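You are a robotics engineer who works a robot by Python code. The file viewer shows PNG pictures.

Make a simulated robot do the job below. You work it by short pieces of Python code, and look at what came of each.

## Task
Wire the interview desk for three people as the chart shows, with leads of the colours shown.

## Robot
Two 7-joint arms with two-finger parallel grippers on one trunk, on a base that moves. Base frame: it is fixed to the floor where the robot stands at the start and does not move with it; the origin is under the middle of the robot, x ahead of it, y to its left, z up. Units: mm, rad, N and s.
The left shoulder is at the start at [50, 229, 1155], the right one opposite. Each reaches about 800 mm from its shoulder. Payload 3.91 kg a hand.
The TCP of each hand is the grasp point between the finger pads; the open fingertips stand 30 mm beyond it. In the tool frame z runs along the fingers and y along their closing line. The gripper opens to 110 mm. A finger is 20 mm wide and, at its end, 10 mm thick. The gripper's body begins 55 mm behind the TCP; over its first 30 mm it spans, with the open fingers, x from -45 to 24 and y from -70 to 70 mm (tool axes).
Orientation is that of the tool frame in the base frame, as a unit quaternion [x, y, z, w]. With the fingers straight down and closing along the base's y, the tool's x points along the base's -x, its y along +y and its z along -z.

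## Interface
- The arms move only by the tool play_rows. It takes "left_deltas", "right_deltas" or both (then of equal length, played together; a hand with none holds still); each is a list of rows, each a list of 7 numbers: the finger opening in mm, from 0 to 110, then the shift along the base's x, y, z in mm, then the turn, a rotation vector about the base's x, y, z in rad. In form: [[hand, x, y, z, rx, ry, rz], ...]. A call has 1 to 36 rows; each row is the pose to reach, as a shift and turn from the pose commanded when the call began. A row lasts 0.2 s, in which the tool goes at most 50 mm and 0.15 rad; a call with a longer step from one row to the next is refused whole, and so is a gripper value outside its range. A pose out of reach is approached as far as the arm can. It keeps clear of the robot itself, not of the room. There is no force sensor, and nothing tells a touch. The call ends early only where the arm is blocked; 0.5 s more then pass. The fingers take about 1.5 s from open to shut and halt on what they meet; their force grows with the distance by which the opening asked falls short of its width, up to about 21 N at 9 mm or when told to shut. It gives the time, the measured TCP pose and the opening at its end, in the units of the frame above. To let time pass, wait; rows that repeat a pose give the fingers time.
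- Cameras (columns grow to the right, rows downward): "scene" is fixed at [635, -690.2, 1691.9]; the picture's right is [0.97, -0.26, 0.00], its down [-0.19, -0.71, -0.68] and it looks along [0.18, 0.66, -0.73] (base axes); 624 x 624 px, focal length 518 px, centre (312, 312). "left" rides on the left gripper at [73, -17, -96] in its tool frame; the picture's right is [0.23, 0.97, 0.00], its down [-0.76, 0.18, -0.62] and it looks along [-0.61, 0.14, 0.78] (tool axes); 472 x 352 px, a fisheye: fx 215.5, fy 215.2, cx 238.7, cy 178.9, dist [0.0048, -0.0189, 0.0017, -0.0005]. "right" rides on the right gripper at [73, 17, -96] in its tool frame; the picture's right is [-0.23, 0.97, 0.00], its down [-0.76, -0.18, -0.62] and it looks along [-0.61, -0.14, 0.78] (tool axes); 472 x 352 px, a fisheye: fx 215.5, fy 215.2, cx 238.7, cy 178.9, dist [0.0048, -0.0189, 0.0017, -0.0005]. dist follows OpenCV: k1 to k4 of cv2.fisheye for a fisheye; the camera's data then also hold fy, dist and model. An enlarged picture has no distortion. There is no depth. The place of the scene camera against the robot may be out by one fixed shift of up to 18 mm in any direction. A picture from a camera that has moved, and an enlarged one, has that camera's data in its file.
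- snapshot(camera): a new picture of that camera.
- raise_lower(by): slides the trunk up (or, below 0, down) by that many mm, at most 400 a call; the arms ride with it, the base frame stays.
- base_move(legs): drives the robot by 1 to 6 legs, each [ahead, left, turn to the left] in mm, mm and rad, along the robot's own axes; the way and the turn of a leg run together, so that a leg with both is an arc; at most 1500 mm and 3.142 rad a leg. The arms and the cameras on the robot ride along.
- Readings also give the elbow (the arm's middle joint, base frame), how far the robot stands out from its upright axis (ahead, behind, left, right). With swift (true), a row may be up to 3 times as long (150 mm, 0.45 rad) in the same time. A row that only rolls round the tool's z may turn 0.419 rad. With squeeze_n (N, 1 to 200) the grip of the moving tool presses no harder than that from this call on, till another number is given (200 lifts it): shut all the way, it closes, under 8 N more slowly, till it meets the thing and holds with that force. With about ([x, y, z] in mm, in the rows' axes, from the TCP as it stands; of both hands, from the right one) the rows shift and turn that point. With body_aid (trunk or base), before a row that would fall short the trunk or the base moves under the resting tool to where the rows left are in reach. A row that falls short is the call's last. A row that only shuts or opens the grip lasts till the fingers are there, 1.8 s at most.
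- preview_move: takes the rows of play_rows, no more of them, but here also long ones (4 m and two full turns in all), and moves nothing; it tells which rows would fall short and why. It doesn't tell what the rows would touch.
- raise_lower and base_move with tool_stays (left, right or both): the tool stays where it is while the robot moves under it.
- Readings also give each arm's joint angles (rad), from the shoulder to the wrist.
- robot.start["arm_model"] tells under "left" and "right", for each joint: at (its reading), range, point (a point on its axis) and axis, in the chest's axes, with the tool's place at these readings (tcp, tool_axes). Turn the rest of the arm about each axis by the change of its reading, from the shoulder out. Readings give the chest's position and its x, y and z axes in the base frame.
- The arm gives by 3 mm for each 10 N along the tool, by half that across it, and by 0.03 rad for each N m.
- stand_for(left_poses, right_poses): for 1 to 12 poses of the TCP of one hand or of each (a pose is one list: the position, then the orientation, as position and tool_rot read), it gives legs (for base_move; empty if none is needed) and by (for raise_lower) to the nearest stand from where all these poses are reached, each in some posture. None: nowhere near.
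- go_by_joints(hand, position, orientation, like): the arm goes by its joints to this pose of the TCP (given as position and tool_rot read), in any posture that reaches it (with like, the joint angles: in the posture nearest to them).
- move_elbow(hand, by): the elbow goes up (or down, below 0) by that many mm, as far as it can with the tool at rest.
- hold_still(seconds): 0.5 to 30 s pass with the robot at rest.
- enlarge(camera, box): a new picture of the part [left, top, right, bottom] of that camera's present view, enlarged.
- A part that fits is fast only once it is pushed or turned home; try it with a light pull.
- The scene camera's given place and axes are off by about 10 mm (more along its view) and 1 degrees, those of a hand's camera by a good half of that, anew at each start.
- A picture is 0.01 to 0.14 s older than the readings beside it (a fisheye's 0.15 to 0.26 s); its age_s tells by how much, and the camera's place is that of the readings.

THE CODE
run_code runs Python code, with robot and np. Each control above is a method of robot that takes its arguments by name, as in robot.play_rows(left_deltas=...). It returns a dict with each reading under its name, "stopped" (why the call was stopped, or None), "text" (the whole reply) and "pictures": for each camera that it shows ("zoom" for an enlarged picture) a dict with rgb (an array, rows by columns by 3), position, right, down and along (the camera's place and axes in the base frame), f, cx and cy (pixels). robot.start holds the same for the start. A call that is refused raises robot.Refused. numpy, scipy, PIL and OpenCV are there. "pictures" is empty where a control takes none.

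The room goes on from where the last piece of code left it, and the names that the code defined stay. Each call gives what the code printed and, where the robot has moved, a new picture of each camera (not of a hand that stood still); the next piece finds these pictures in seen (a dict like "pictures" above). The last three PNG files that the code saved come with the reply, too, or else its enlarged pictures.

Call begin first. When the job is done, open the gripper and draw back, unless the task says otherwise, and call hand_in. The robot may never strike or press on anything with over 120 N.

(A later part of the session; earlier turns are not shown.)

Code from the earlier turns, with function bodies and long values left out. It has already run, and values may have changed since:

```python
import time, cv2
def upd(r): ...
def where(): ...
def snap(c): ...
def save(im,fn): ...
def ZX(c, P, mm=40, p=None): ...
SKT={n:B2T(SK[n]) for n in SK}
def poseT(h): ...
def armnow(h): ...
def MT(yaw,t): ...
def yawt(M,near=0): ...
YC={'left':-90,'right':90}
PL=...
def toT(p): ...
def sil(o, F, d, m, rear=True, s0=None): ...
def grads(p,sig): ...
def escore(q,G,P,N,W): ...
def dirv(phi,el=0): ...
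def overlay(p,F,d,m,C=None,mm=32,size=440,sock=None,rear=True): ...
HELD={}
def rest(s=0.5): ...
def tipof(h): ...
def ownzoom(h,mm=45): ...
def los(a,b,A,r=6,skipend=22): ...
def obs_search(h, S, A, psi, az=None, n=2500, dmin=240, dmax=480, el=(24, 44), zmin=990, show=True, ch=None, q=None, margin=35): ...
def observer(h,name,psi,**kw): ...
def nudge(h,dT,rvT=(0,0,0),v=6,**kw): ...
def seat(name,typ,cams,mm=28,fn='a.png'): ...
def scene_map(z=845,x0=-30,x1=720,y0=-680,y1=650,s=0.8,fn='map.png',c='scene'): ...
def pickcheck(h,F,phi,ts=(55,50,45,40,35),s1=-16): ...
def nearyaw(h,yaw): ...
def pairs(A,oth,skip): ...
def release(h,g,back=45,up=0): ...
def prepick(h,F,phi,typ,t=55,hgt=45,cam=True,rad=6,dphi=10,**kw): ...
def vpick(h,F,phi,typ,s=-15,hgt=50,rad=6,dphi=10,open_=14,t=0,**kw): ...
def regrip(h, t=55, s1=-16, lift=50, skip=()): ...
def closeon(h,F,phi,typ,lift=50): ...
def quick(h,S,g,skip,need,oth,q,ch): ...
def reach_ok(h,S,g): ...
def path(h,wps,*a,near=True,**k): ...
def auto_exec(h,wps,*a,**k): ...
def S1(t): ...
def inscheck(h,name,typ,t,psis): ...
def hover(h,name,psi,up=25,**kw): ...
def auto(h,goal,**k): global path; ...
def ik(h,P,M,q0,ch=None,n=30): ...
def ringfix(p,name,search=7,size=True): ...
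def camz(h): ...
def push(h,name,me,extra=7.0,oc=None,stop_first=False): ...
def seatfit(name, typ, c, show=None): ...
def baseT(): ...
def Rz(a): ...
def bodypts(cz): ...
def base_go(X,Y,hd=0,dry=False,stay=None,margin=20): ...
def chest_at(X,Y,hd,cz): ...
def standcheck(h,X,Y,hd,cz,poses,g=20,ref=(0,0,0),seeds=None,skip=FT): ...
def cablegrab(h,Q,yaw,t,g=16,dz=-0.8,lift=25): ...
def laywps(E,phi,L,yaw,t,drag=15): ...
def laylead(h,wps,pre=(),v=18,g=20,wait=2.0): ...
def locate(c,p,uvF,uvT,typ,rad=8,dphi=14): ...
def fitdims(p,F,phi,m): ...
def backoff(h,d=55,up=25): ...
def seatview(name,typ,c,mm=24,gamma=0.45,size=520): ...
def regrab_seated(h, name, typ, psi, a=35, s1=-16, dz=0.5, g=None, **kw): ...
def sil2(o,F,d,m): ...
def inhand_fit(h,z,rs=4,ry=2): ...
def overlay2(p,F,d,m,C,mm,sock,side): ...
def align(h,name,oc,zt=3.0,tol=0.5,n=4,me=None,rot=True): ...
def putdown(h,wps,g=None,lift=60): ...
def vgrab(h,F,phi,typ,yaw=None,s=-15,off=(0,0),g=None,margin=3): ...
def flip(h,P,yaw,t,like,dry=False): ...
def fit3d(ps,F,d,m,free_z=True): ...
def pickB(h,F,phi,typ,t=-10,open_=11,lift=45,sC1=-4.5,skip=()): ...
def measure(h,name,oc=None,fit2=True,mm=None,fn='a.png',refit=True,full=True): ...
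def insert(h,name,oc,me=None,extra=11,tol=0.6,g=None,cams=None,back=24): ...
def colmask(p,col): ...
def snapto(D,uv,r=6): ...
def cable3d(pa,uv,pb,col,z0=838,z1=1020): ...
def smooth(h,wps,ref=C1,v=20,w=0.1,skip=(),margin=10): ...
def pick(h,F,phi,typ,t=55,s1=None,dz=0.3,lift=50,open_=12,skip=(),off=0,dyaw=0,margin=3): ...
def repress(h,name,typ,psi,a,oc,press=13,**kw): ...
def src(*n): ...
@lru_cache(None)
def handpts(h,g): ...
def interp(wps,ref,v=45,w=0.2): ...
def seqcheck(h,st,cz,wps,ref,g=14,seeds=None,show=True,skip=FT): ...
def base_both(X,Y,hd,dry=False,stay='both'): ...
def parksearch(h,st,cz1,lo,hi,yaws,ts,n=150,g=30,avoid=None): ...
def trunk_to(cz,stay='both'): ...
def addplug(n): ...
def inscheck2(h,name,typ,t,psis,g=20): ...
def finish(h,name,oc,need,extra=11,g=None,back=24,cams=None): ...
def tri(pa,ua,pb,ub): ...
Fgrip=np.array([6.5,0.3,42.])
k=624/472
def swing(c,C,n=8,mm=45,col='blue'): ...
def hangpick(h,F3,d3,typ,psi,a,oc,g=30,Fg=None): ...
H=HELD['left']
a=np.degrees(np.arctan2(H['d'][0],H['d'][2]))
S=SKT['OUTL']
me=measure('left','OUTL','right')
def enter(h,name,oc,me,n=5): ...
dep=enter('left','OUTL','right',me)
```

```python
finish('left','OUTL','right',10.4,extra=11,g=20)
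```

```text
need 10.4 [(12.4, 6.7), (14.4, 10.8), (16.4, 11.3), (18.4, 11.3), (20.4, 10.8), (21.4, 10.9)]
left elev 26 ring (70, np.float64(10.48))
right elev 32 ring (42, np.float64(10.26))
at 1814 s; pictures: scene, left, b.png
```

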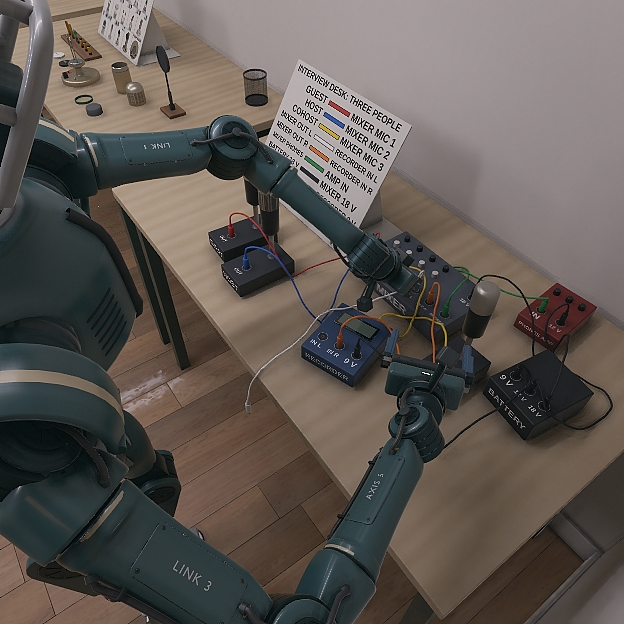

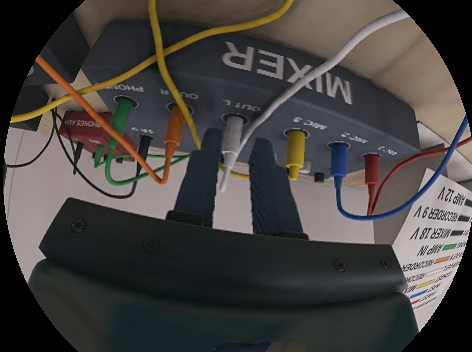

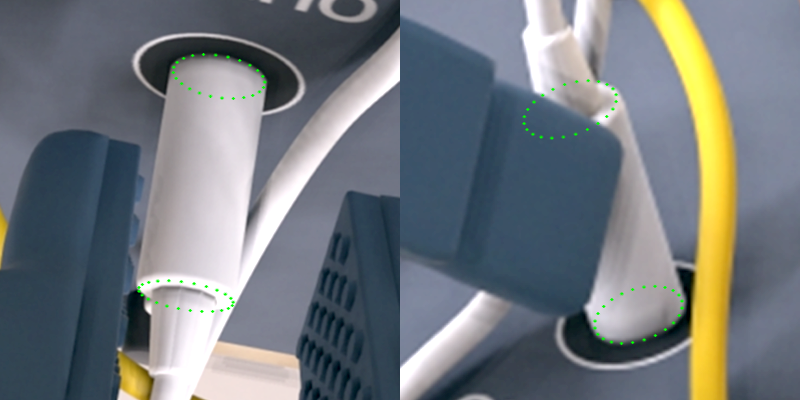

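```python
addplug('OUTL')
backoff('left',55,25)
path('left',[((230,-130,1100),-150,-15),((110,20,1130),-100,35)],g=110,v=30)
path('right',[((110,-400,1090),60,40)],g=30,v=30)
base_both(-450,0,0)
path('left',[((-10,150,1080),-90,55),((-40,110,940),-90,66)],g=110,v=30)
path('right',[((70,-300,1070),120,5),((40,-250,1050),178,-40)],g=30,v=25)
trunk_to(1130); base_both(-570,130,0); rest(2)
G0=np.array([-30,-115,750.])
zl=ZX('left',G0,90); zs=ZX('scene',G0,90)
save(np.hstack([zl['rgb'],cv2.resize(zs['rgb'],(472,472))]),'a.png'); where()
```

```text
left rows 4 ik 0.2 [(18, 'finger', 'p_OUTL', 0), (25, 'finger', 'p_OUTR', 0), (32, 'finger', 'p_MIC3', 0), (37, 'finger', 'mixer', 0)] q [ 1.6  0.4 -2.   1.4 -2.3  1.1 -1.5]
left rows 17 ik 0.2 [] q [ 1.5  1.5 -1.5  2.  -1.1  1.2 -1. ]
right rows 7 ik 0.1 [] q [ 1.3  0.9 -1.4  1.8 -1.4  1.  -0.6]
left 0.0 [ 1.55  0.36 -1.51  1.12 -1.09  1.28 -1.04] (177.18499387106456, 'fore', 'hostmic') [-103.  319. 1277.]
right 0.0 [ 1.27  1.12 -1.25  1.19 -1.09  1.2  -1.11] (68.64741476384893, 'upper', 'wallR') [-252. -500. 1242.]
(198.15219951360473, 'trunk', 'table')
base [-446.7    4.6   -0.3]
left rows 12 ik 0.1 [] q [ 0.8  0.9 -1.4  1.6 -0.7  0.7 -1.7]
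right rows 22 ik 0.0 [] q [ 1.5  1.1 -1.8  2.1 -2.4  1.1 -1.8]
left 0.0 [ 1.16  1.08 -1.45  1.94 -0.74  0.71 -1.3 ] (140.335445758874, 'fore', 'table')
right 0.0 [ 1.74  1.11 -1.52  2.16 -2.02  1.37 -2.03] (228.15473023716243, 'upper', 'wallR')
left 0.0 [ 1.25  0.5  -1.43  1.34 -0.79  0.79 -1.25] (140.74179672570935, 'fore', 'table') [-252.  490. 1046.]
right 0.0 [ 1.72  1.08 -1.58  1.54 -1.86  1.09 -2.57] (230.0465069019333, 'upper', 'wallR') [-357. -362. 1158.]
(333.67186226065667, 'trunk', 'table')
base [-572.2  129.8   -0.1]
left T [-40.8 106.6 937.4] z [ 0.   -0.91 -0.41] x [-0.   -0.41  0.91] g 109.6 elb [-252.  489. 1061.] q [ 1.3   0.5  -1.53  1.34 -0.67  0.74 -1.32]
right T [  37.9 -254.3 1050.2] z [ 0.64 -0.02 -0.77] x [-0.77  0.02 -0.64] g 29.6 elb [-358. -363. 1151.] q [ 1.65  1.07 -1.49  1.52 -1.88  1.11 -2.6 ]
base T [-572.  130.] hd -0.1 chest z 1135.7 t 1842.9
at 1843 s; pictures: scene, right, left, a.png
```

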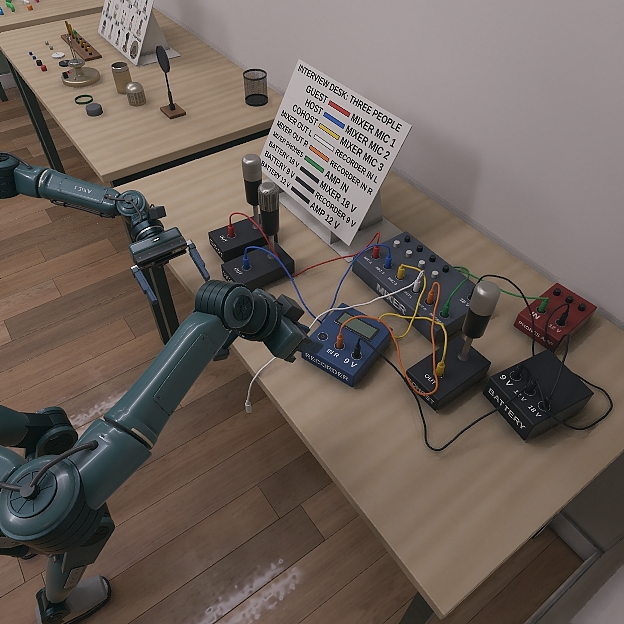

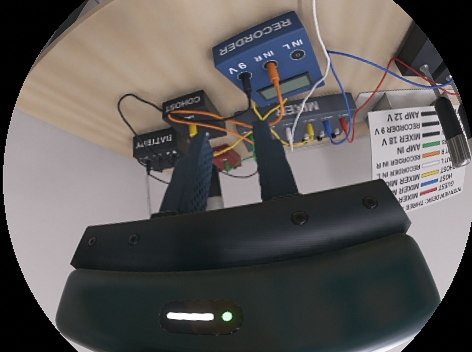

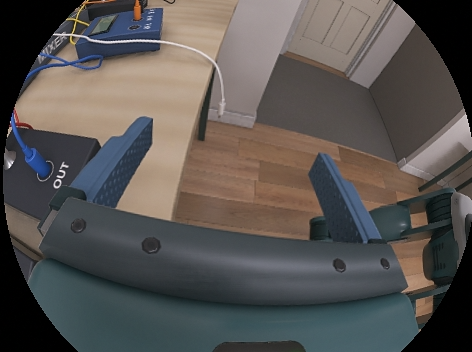

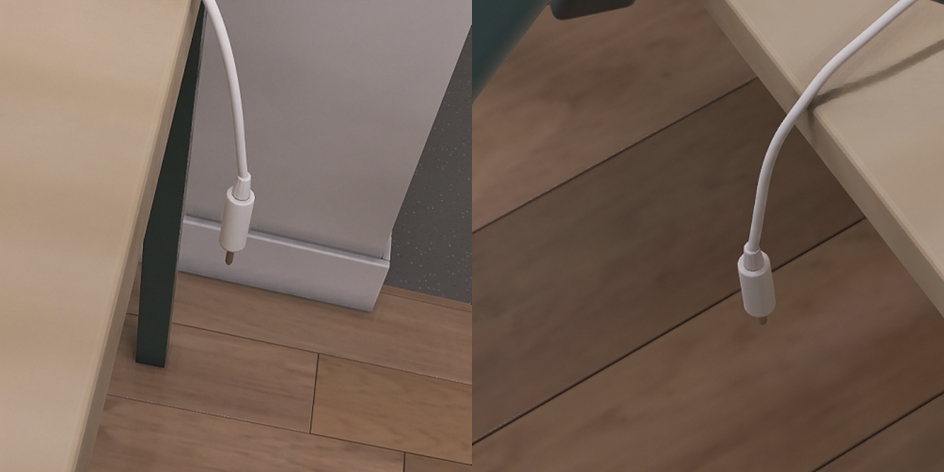

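```python
Fn,res=tri(zl,(233,243),zs,((760-472)*k,307*k)); print(Fn,res)
M=MT(180,-40)
trunk_to(1090)
path('right',[((-80,-170,960),180,-40),(Fn-M[:,2]*65,180,-40)],ref=Fgrip,g=30,v=20,margin=20); rest(2)
zr=ZX('right',Fn+[0,0,8],45); zl=ZX('left',Fn+[0,0,8],45)
F3,ph3,el3,s3=fit3d([zr,zl],Fn,np.array([0.001,0,-1.]),PL['mini']); print(F3,ph3,el3,s3); d3=dirv(ph3,el3)
save(np.hstack([overlay(z_,F3,d3,PL['mini'],C=F3+[0,0,8],mm=42,size=400) for z_ in(zr,zl)]),'a.png'); where()
```

```text
[ -24.42 -140.76  730.65] [0.6, 0.6]
left 0.0 [ 1.35  0.53 -1.47  1.4  -0.75  0.77 -1.18] (139.98663232297244, 'fore', 'table')
right 0.0 [ 1.78  1.05 -1.53  1.49 -1.81  1.18 -2.63] (324.94703654203823, 'fore', 'table')
right rows 19 ik 0.0 [] q [ 1.2  1.1 -1.6  2.1 -2.6  1.  -1.9]
[ -23.38 -139.48  732.87] -8.529326079161088 -89.78253358048813 0.9488788741783497
left T [-39.6 105.  938.5] z [ 0.   -0.91 -0.41] x [-0.   -0.41  0.91] g 109.6 elb [-247.  492. 1042.] q [ 1.39  0.52 -1.54  1.39 -0.67  0.75 -1.23]
right T [ -86.2 -139.8  815. ] z [ 0.64 -0.   -0.77] x [-0.77 -0.   -0.64] g 29.6 elb [-382. -374. 1044.] q [ 1.27  1.12 -1.68  2.08 -2.57  1.   -1.85]
base T [-572.  130.] hd -0.1 chest z 1091.1 t 1851.1
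at 1851 s; pictures: scene, right, a.png
```

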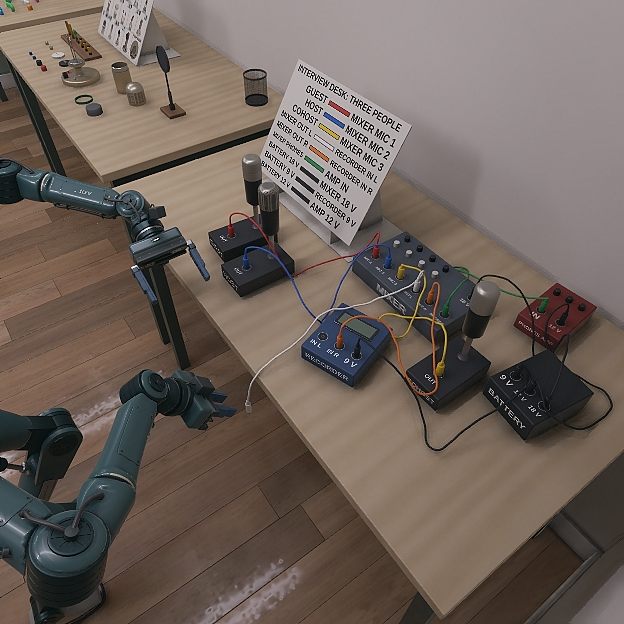

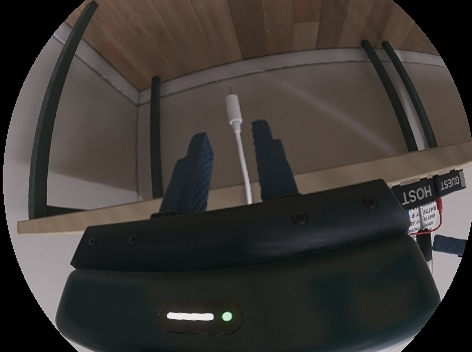

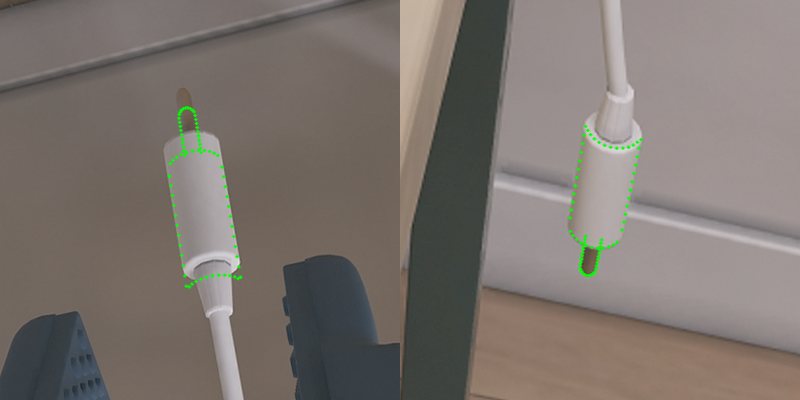

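```python
q=toT(zr); G=grads(zr,1.2); dd=np.array([0,0,-1.]); best=max(((escore(q,G,*sil(q['position'],F3+[0,y_,z_],dd,PL['mini'])),y_,z_) for y_ in np.arange(-2,2.1,.25) for z_ in np.arange(-8,2,.25))); print(best)
F3=F3+[0,best[1],best[2]]; d3=dd
hangpick('right',F3,d3,'mini',180,40,'left',g=28)
```

```text
(np.float64(1.1756169830314862), np.float64(0.0), np.float64(-4.75))
right rows 9 ik 0.0 [(20, 'finger', 'table', 8)] q [ 1.1  1.  -1.6  1.8 -2.6  0.9 -1.9]
  now [(19, 'finger', 'table'), (44, 'body', 'table')]
off [ 1.8 -1.7 -0.5]
off [-0.1  0.3  0.4]
width 10.7
([-1.16, 0.24, 0.24], 0.65) {'typ': 'mini', 'F': array([ 5.48,  0.24, 39.24]), 'd': array([0.64, 0.  , 0.76])}
at 1859 s; pictures: scene, right, a.png
```

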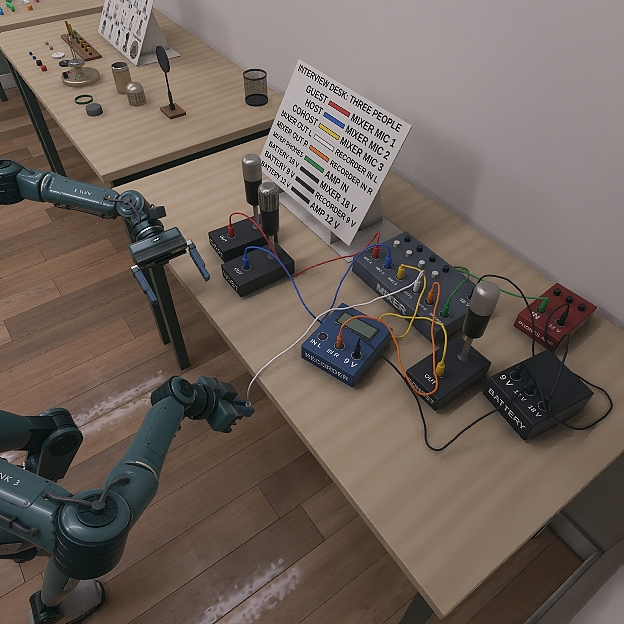

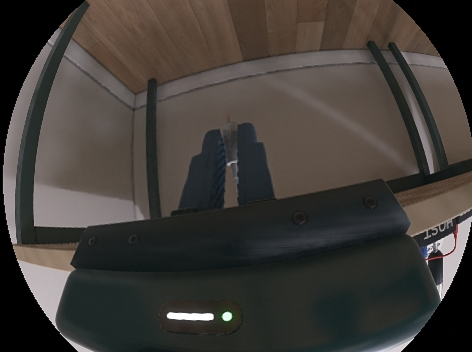

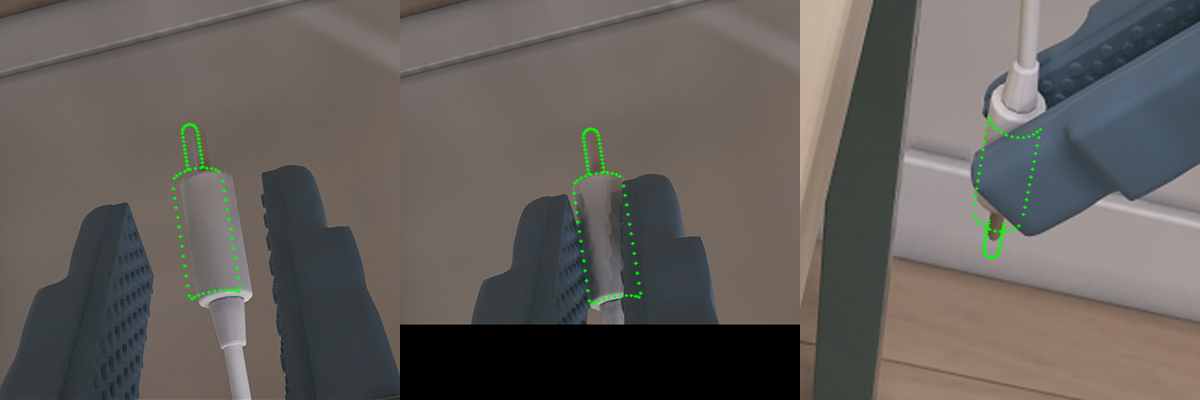

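```python
Fh=HELD['right']['F']
path('left',[((-30,230,1080),-85,55)],v=30)
path('right',[((-62,-130,800),180,-40),((-55,-100,940),180,-40),((20,-70,1000),180,-40)],ref=Fh,v=14,margin=10); rest(1)
trunk_to(1150); base_both(-480,40,0)
inscheck2('right','INL','mini',50,(170,180,190))
path('right',[((120,-140,985),182,-40)],ref=Fh,v=14,margin=10)
hover('right','INL',182,up=15,v=12,margin=12)
out=obs_search('left',SKT['INL'],armnow('right'),182,az=(85,125),n=5000,dmax=520,el=(24,44)); where()
```

```text
left rows 7 ik 0.0 [] q [ 1.7  0.8 -1.5  1.4 -0.8  1.1 -0.9]
right rows 25 ik 0.0 [(20, 'finger', 'table', 0)] q [ 1.8  0.8 -1.6  1.8 -2.   1.3 -2.1]
left 0.0 [ 1.61  0.78 -1.51  1.47 -0.8   1.02 -0.98] (279.15973251515135, 'fore', 'guestmic')
right 0.0 [ 1.7   0.82 -1.64  1.84 -2.11  1.22 -2.  ] (319.9821981494611, 'fore', 'table')
left 0.0 [ 1.58  1.19 -1.47  1.83 -0.77  1.07 -1.  ] (279.12579118957797, 'fore', 'guestmic') [-296.  549. 1154.]
right 0.0 [ 1.76  0.66 -1.67  2.13 -2.15  1.45 -1.61] (319.9676701736183, 'fore', 'table') [-177. -364. 1195.]
(367.0, 'trunk', 'table')
base [-481.5   39.5   -0.1]
right INL 50 170 [(14, 'finger', 'p_INR'), (50, 'finger', 'table'), (55, 'finger', 'p_R9')]
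right INL 50 180 [(13, 'finger', 'p_INR'), (50, 'finger', 'table'), (54, 'finger', 'p_R9')]
right INL 50 190 [(13, 'finger', 'p_INR'), (50, 'finger', 'table'), (52, 'finger', 'p_R9')]
right rows 9 ik 0.1 [] q [ 1.7  0.8 -1.7  1.8 -2.1  1.2 -2. ]
plan [([150, -163, 899], 182, -40)]
right rows 7 ik 0.0 [(23, 'finger', 'p_INR', 6), (30, 'finger', 'rec', 6)] q [ 1.5  0.8 -1.7  1.6 -2.2  1.  -2. ]
  now [(18, 'finger', 'p_INR'), (31, 'finger', 'rec')]
obs 5.7 [  58.  154. 1051.] [265.  72. 101.  33. 459.]
obs 5.7 [  24.   77. 1024.] [279.  56. 113.  38. 384.]
obs 5.8 [ -13.   96. 1016.] [274.  65. 116.  33. 412.]
left T [ -29.1  230.  1079.8] z [ 0.07 -0.81 -0.58] x [ 0.05 -0.57  0.82] g 109.6 elb [-294.  546. 1164.] q [ 1.68  1.19 -1.59  1.82 -0.73  1.04 -1.04]
right T [ 128.9 -164.5  946.4] z [ 0.64  0.02 -0.76] x [-0.76 -0.03 -0.64] g 10.7 elb [-194. -389. 1124.] q [ 1.45  0.76 -1.6   1.65 -2.26  1.05 -2.09]
base T [-481.   39.] hd -0.1 chest z 1152.3 t 1877.4
at 1877 s; pictures: scene, right, left
```

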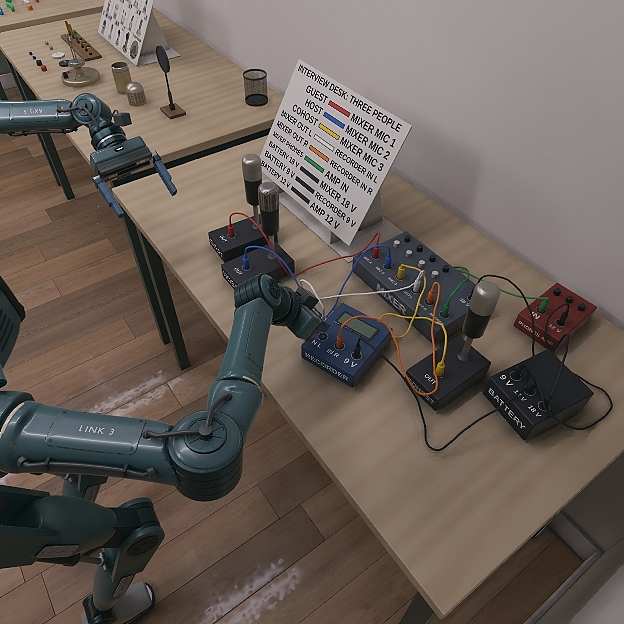

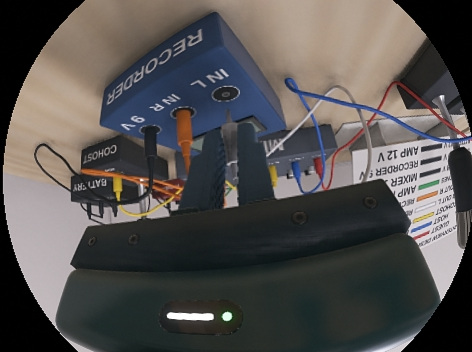

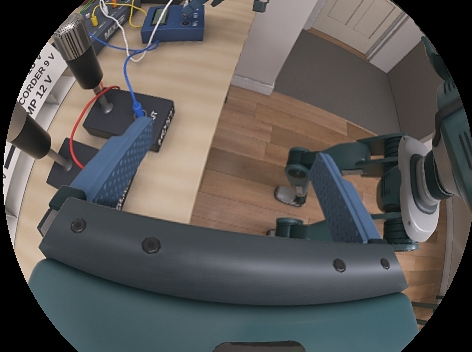

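```python
auto('left',((25,80,1030),280,58),g=110,tries=40,margin=25,v=30,w=0.14); rest(1)
me=measure('right','INL','left')
```

```text
plan [([25, 80, 1030], -80, 58)]
left rows 6 ik 0.0 [] q [ 1.5  0.8 -1.6  1.7 -1.   0.7 -0.8]
own ([-0.01, 0.16, 0.07], 1.13) ring (90, 10.25) e [-0.8 -1.2 13.5] | side [-0.2 -0.5  0.2] sc 0.80 ring 90 e [-0.9 -1.1 13.6] axis [0.4 0.2]
at 1880 s; pictures: scene, left, a.png
```

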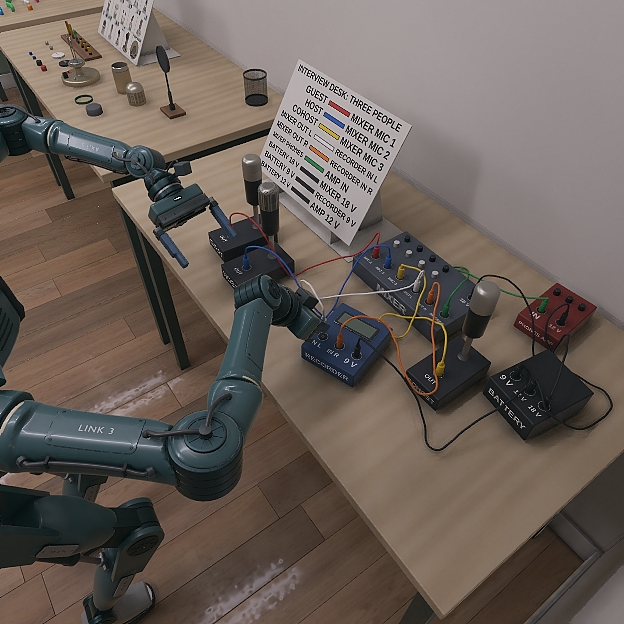

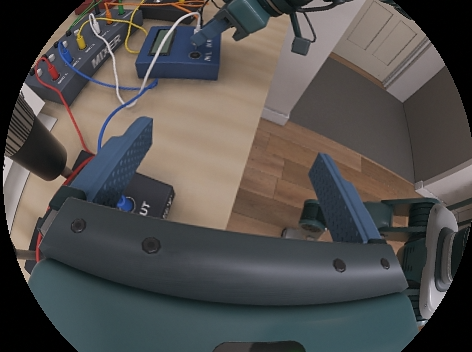

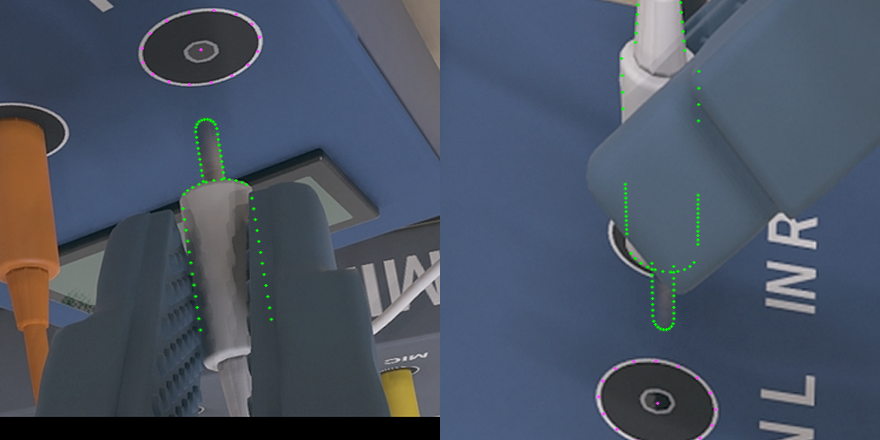

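```python
me=align('right','INL','left',me=me,tol=0.6,zt=4,n=2)
dep=enter('right','INL','left',me); print(dep)
finish('right','INL','left',13.7-dep,extra=11,g=20)
```

```text
own None ring (86, 10.48) e [ 0.9 -1.   3.8] | side [ 0.1 -0.   0. ] sc 0.73 ring 85 e [ 1.  -1.   3.7] axis [0.4 0.1]
own None ring (85, 10.13) e [-0.6  0.3  4.8] | side [-0.2  0.1  0.2] sc 0.84 ring 85 e [-0.8  0.4  4.9] axis [0.3 0.1]
own None ring (85, 10.08) e [ 0.5 -0.1 -3.6] axis [0.5 0.2]
3.5919869373396978
need 10.108013062660302 [(np.float64(12.1), 5.9), (np.float64(14.1), 10.3), (np.float64(16.1), 10.7), (np.float64(18.1), 10.3), (np.float64(20.1), 9.8), (np.float64(21.1), 10.3)]
right elev 29 ring (69, np.float64(10.09))
left elev 39 ring (69, np.float64(10.19))
at 1895 s; pictures: scene, right, a.png, b.png
```

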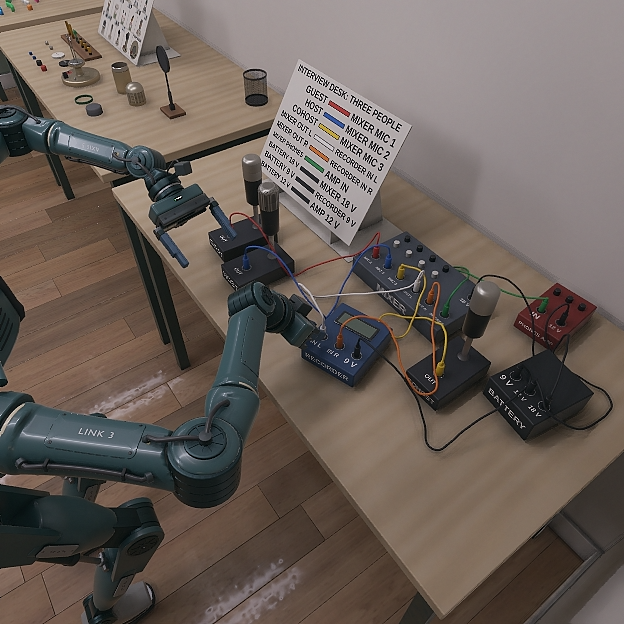

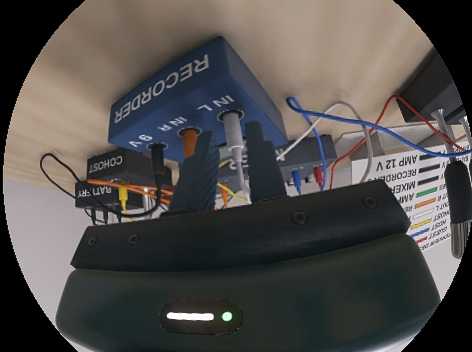

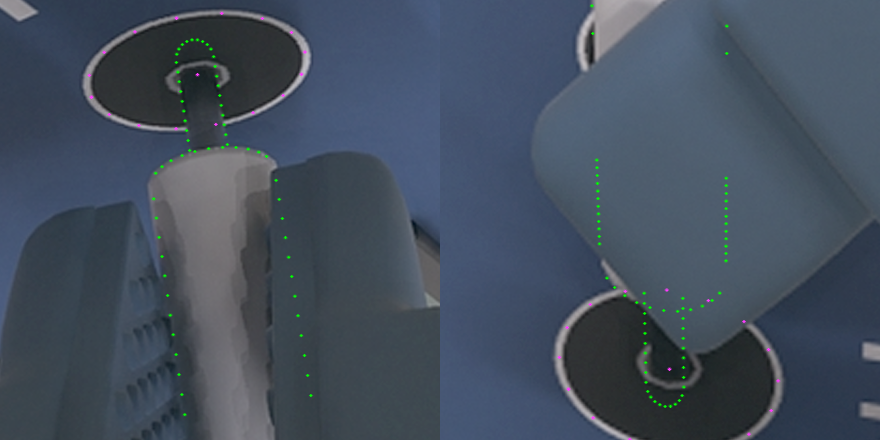

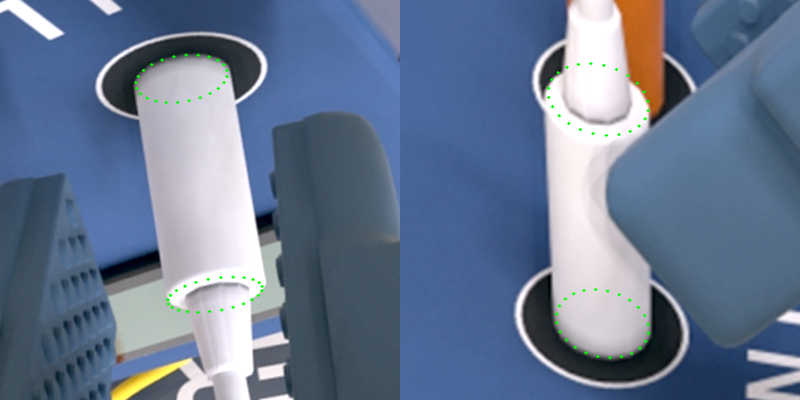

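```python
where()
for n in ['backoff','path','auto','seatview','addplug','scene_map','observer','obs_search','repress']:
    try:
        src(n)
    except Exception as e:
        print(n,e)
print({k:v for k,v in SKT.items()})
```

```text
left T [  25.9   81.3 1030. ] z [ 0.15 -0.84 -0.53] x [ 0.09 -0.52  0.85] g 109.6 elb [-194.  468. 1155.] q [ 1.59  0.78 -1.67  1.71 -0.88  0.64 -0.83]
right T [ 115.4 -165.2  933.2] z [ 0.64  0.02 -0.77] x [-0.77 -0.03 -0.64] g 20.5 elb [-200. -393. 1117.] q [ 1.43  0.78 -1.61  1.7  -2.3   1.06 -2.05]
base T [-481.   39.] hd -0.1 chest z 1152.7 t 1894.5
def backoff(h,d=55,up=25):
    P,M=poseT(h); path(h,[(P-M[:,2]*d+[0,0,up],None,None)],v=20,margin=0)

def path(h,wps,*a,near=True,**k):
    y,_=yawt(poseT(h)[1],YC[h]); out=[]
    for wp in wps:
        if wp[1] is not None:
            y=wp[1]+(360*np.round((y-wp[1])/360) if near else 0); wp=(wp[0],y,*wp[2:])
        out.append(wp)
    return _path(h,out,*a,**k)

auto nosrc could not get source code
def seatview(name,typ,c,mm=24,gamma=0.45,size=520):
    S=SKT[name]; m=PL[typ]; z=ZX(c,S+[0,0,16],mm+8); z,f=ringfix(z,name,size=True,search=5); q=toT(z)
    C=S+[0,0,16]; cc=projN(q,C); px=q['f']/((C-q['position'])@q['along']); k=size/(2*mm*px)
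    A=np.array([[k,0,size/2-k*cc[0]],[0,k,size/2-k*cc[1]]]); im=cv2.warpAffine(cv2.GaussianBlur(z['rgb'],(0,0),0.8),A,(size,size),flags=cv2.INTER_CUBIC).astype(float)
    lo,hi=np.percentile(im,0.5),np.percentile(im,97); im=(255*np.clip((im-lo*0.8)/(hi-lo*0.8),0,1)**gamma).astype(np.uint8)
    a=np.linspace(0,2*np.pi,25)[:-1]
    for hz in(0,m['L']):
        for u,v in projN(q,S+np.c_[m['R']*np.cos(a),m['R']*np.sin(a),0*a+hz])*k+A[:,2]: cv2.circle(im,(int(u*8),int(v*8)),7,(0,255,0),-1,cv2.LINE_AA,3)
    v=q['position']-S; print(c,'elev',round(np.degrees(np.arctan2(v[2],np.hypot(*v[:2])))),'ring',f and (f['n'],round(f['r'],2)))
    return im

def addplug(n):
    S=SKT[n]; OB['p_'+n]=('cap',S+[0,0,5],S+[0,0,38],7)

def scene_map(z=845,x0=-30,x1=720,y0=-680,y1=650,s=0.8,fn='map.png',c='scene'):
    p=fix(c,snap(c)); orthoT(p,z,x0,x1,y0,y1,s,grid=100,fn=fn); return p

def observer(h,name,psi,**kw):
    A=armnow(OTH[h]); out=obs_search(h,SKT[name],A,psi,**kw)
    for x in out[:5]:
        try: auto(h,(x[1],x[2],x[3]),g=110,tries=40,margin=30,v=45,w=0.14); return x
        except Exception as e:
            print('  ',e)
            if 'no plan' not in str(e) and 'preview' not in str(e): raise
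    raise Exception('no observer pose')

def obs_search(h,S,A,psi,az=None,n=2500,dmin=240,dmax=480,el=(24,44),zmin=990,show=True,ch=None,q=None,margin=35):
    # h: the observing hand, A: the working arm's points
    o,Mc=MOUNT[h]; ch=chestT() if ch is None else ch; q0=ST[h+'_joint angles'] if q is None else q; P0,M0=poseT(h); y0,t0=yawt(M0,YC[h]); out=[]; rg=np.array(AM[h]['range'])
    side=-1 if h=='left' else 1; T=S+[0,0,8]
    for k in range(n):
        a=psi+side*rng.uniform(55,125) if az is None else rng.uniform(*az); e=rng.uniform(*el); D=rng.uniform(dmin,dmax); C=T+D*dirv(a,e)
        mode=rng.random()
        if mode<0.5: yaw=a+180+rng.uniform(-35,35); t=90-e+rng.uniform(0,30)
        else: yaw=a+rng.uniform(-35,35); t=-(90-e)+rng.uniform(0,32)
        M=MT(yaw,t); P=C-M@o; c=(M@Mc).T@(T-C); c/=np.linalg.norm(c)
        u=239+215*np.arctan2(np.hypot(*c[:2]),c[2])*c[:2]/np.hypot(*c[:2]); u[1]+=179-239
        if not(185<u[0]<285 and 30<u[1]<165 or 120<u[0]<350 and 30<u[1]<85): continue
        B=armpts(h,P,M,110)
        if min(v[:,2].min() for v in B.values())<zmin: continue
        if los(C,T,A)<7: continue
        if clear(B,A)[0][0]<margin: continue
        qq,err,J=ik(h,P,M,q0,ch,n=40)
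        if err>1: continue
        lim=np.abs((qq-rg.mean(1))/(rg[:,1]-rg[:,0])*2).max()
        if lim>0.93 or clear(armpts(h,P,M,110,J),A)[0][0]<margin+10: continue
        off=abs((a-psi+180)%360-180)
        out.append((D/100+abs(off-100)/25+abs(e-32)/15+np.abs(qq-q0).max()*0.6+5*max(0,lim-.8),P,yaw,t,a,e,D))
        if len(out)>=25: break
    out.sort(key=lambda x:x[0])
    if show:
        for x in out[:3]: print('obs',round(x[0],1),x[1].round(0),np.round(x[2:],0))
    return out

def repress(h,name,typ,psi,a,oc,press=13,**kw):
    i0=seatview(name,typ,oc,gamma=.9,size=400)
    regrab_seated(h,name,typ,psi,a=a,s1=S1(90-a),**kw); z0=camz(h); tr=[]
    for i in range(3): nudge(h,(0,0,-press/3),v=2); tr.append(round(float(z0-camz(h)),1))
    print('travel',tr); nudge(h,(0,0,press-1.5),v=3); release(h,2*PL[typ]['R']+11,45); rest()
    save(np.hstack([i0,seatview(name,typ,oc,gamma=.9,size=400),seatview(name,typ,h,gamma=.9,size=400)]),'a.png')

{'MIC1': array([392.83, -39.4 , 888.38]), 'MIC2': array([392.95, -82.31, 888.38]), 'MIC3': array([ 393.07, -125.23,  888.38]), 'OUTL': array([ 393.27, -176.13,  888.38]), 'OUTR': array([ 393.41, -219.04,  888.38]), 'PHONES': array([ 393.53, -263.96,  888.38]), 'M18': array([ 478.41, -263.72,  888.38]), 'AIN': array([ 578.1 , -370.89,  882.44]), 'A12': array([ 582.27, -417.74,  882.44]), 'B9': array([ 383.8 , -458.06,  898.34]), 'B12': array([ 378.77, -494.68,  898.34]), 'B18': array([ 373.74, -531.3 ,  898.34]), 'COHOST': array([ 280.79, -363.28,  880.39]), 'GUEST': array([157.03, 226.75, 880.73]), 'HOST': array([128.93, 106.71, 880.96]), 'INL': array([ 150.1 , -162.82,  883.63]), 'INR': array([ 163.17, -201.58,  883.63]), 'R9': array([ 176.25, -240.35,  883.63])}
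at 1895 s; pictures: none, as the robot has not moved
```

```python
addplug('INL')
backoff('right',50,25); rest(); where()
print(yawt(poseT('right')[1],YC['right']))
```

```text
right rows 4 ik 0.0 [(13, 'finger', 'p_INL', 0), (27, 'finger', 'p_INR', 0), (33, 'finger', 'rec', 0)] q [ 1.6  0.9 -1.6  1.9 -2.2  1.2 -2. ]
left T [  25.9   81.3 1029.9] z [ 0.15 -0.84 -0.53] x [ 0.09 -0.52  0.85] g 109.6 elb [-194.  468. 1155.] q [ 1.59  0.78 -1.67  1.71 -0.88  0.64 -0.83]
right T [  82.9 -165.2  997.8] z [ 0.64  0.03 -0.77] x [-0.76 -0.02 -0.64] g 20.5 elb [-213. -413. 1143.] q [ 1.53  0.86 -1.56  1.87 -2.21  1.19 -2.05]
base T [-481.   39.] hd -0.1 chest z 1152.7 t 1896.2
(np.float64(181.99735428003885), np.float64(-40.08994320159079))
at 1896 s; pictures: scene, right
```

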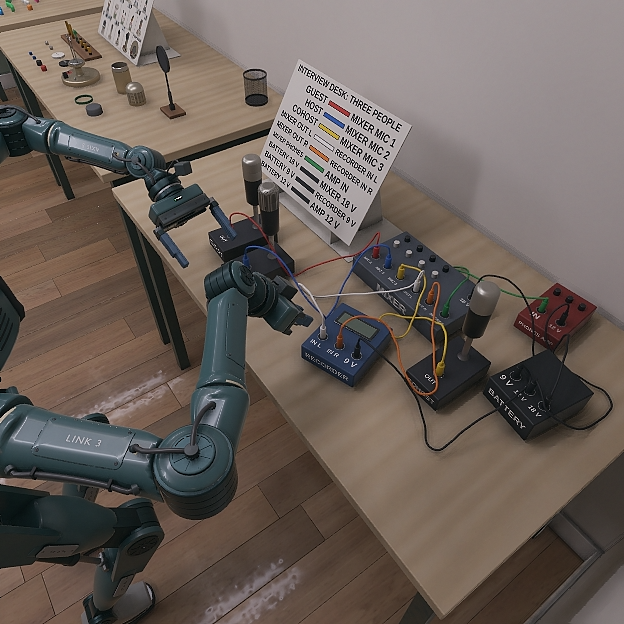

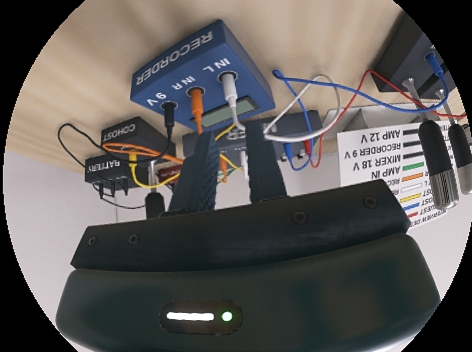

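```python
print(PL.keys())
TY=dict(MIC1='big',MIC2='big',MIC3='big',GUEST='big',HOST='big',COHOST='big',PHONES='mini',AIN='mini',OUTR='mini',INR='mini',OUTL='mini',INL='mini',M18='dc',B18='dc',A12='dc',B12='dc',R9='dc',B9='dc')
def sv(n,c,**k):
    im=seatview(n,TY[n],c,gamma=k.pop('gamma',.75),size=k.pop('size',360),**k).copy()
    cv2.putText(im,n+' '+c,(4,18),0,0.55,(255,255,0),1,cv2.LINE_AA); return im
a=np.hstack([sv(n,'right') for n in ['INL','INR','R9']])
b=np.hstack([sv(n,'scene') for n in ['INL','INR','R9']])
save(np.vstack([a,b]),'a.png')
a=np.hstack([sv(n,'scene') for n in ['MIC1','MIC2','MIC3']])
b=np.hstack([sv(n,'scene') for n in ['OUTL','OUTR','PHONES']])
save(np.vstack([a,b]),'b.png')
a=np.hstack([sv(n,'scene') for n in ['M18','AIN','A12','COHOST']])
b=np.hstack([sv(n,'scene') for n in ['B9','B12','B18','HOST']])
save(np.vstack([a,b]),'c.png')
```

```text
dict_keys(['big', 'dc', 'rca', 'mini'])
right elev 39 ring (69, np.float64(10.2))
right elev 36 ring (72, np.float64(10.23))
right elev 33 ring (71, np.float64(10.22))
scene elev 50 ring (70, np.float64(10.2))
scene elev 51 ring (73, np.float64(10.2))
scene elev 52 ring (72, np.float64(10.2))
scene elev 41 ring (69, np.float64(10.23))
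scene elev 42 ring (69, np.float64(10.23))
scene elev 43 ring (69, np.float64(10.23))
scene elev 44 ring (70, np.float64(10.21))
scene elev 45 ring (73, np.float64(10.23))
scene elev 46 ring (72, np.float64(10.22))
scene elev 43 ring (33, np.float64(10.27))
scene elev 42 ring (73, np.float64(10.21))
scene elev 43 ring (72, np.float64(10.2))
scene elev 52 ring (52, np.float64(10.2))
scene elev 49 ring (73, np.float64(10.21))
scene elev 50 ring (52, np.float64(10.25))
scene elev 51 ring (65, np.float64(10.2))
  ring? scene (30, 0.06, np.float64(9.62))
scene elev 42 ring None
at 1896 s; pictures: a.png, b.png, c.png
```

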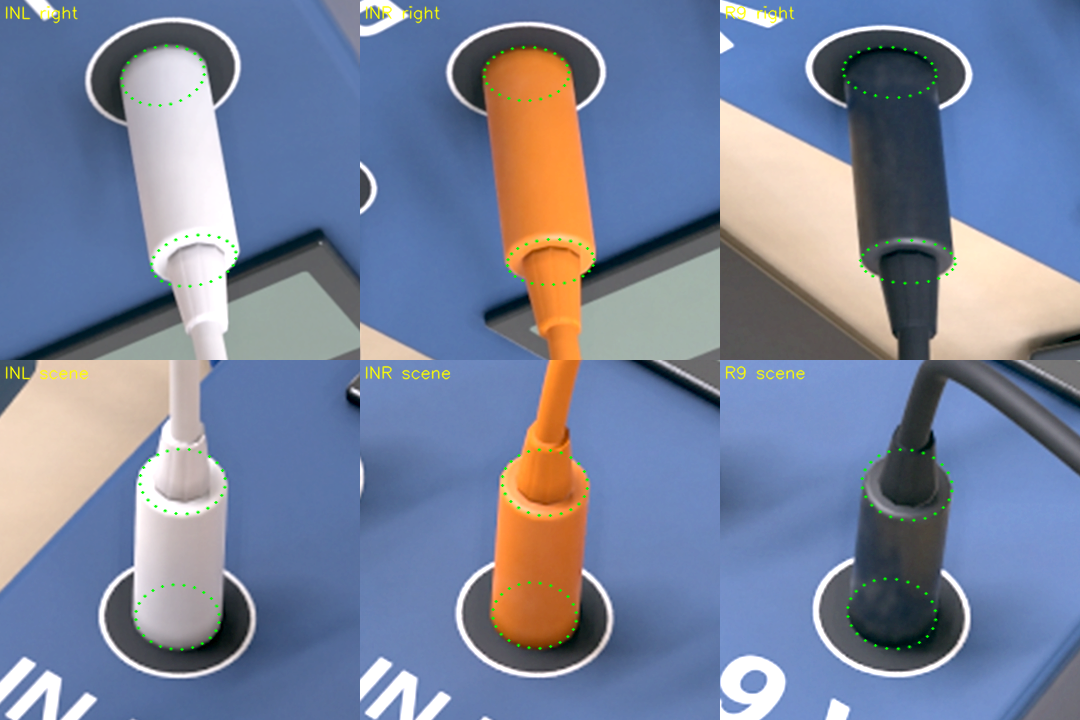

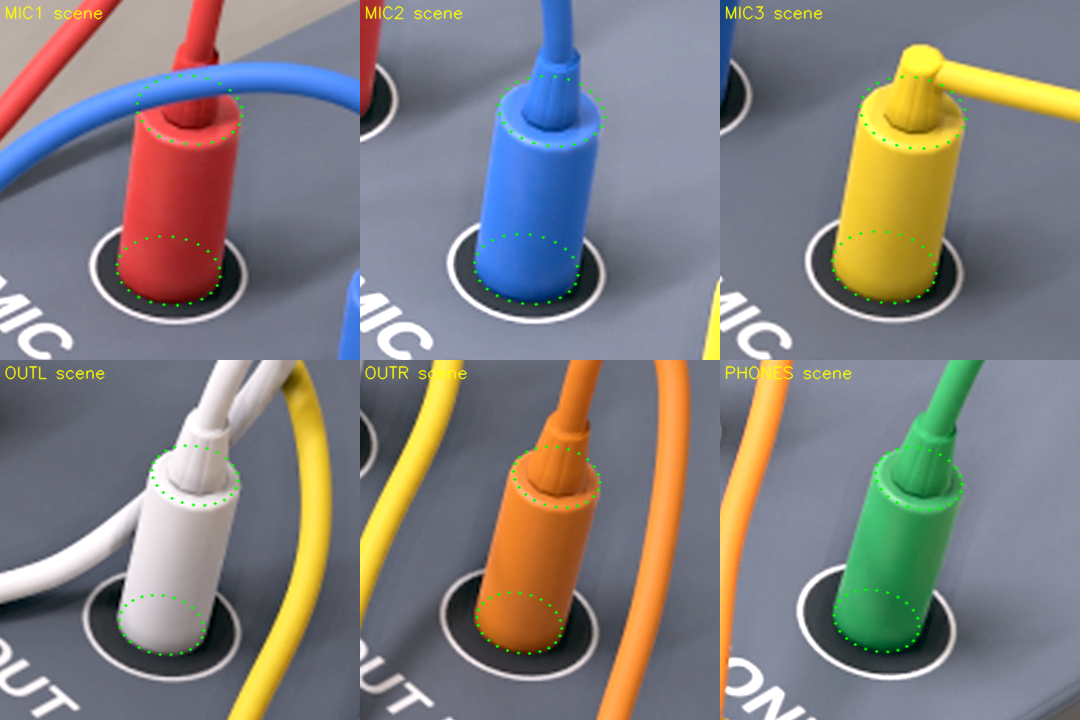

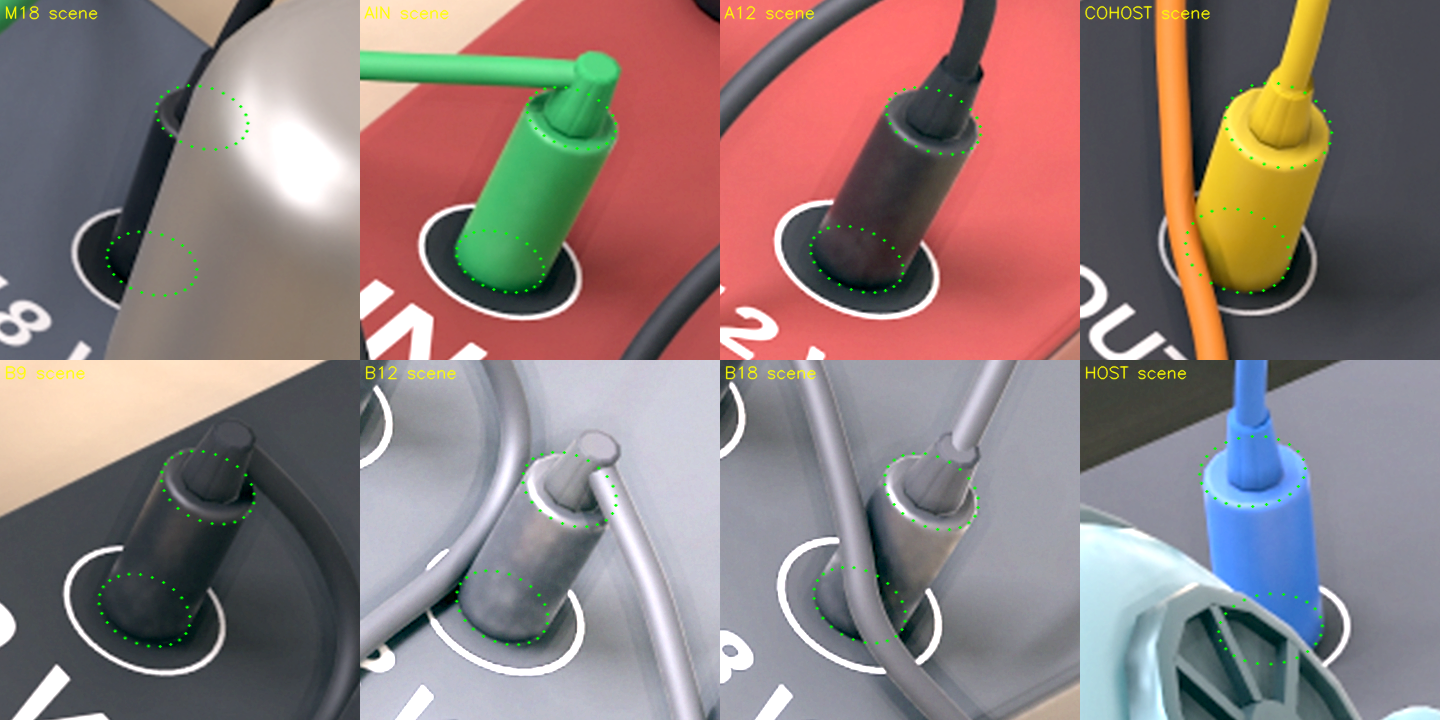

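```python
path('right',[((40,-220,1080),182,-40)],v=35,margin=5); rest(); where()
ims=[sv('HOST','scene'),sv('GUEST','scene')]
for n,c in [('HOST','left'),('GUEST','left'),('HOST','right'),('GUEST','right'),('M18','right'),('M18','left')]:
    try: ims.append(sv(n,c))
    except Exception as e: print(n,c,str(e)[:100])
while len(ims)%4: ims.append(np.zeros_like(ims[0]))
save(np.vstack([np.hstack(ims[i:i+4]) for i in range(0,len(ims),4)]),'a.png')
```

```text
right rows 4 ik 0.0 [] q [ 1.7  1.1 -1.5  2.  -2.   1.3 -2.2]
left T [  25.    80.8 1027.9] z [ 0.14 -0.84 -0.53] x [ 0.09 -0.52  0.85] g 109.6 elb [-194.  468. 1155.] q [ 1.59  0.78 -1.67  1.71 -0.88  0.64 -0.84]
right T [  40.6 -220.7 1080.1] z [ 0.64  0.02 -0.77] x [-0.77 -0.03 -0.64] g 20.5 elb [-267. -453. 1173.] q [ 1.67  1.07 -1.45  2.02 -1.99  1.32 -2.2 ]
base T [-481.   39.] hd -0.1 chest z 1152.7 t 1898.0
  ring? scene (42, 0.17, np.float64(8.7))
scene elev 42 ring None
  ring? scene (35, 0.06, np.float64(9.19))
scene elev 39 ring None
left elev 69 ring (43, np.float64(10.18))
  ring? left None
left elev 58 ring None
right elev 32 ring (69, np.float64(10.17))
right elev 25 ring (64, np.float64(10.2))
  ring? right (31, 0.16, np.float64(10.31))
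right elev 22 ring None
left elev 23 ring (70, np.float64(10.26))
at 1898 s; pictures: scene, right, a.png
```

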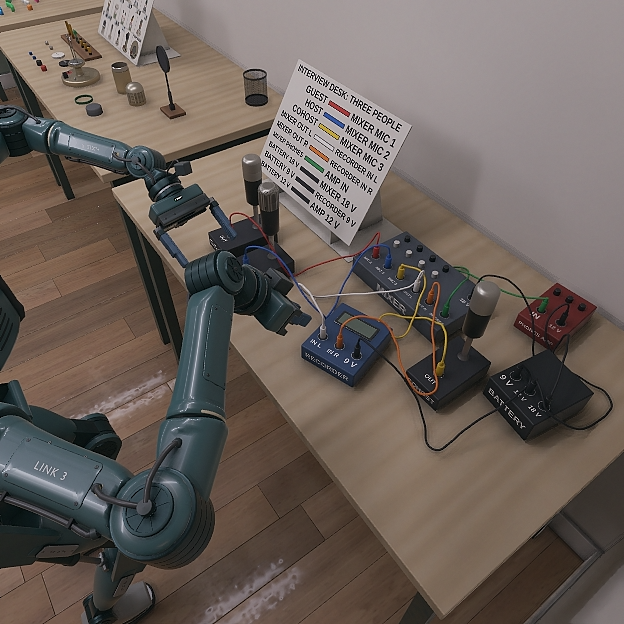

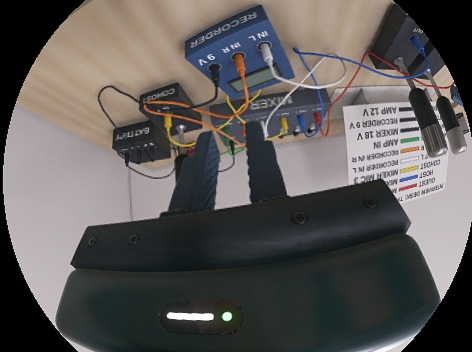

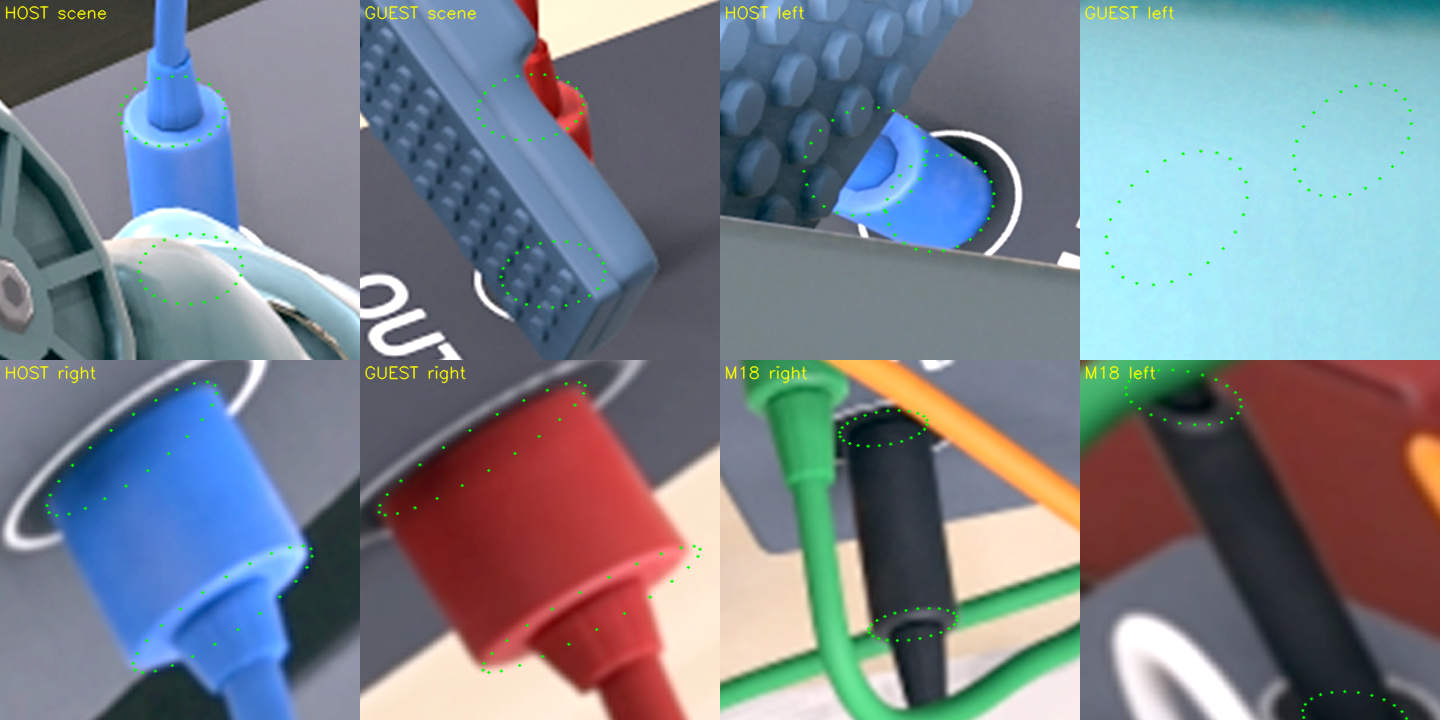

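```python
path('left',[((-40,150,1130),-80,58)],g=110,v=40,margin=10)
path('right',[((-30,-300,1140),182,-40)],g=110,v=40,margin=10); rest(); where()
z=robot.enlarge(camera='scene',box=[245,50,445,260])['pictures']['zoom']['rgb']
save(z,'a.png')
z2=robot.enlarge(camera='scene',box=[190,180,624,470])['pictures']['zoom']['rgb']
save(z2,'b.png')
s0=robot.start['pictures']['scene']['rgb']; s1=snap('scene')['rgb']
save(cv2.resize(np.hstack([s0,s1]),None,fx=1.4,fy=1.4,interpolation=cv2.INTER_CUBIC),'c.png')
```

```text
left rows 4 ik 0.0 [] q [ 1.7  1.1 -1.5  2.  -0.9  0.9 -0.7]
right rows 4 ik 0.0 [] q [ 1.8  1.4 -1.4  2.1 -1.7  1.4 -2.4]
left T [ -40.3  148.1 1131.7] z [ 0.15 -0.83 -0.53] x [ 0.09 -0.53  0.85] g 109.6 elb [-267.  530. 1190.] q [ 1.8   1.07 -1.58  1.96 -0.84  0.83 -0.68]
right T [ -28.8 -296.1 1140.7] z [ 0.64  0.02 -0.76] x [-0.76 -0.03 -0.64] g 110.1 elb [-358. -490. 1174.] q [ 1.78  1.37 -1.32  2.14 -1.76  1.41 -2.41]
base T [-481.   39.] hd -0.1 chest z 1152.9 t 1900.9
at 1901 s; pictures: scene, right, left, a.png, b.png, c.png
```

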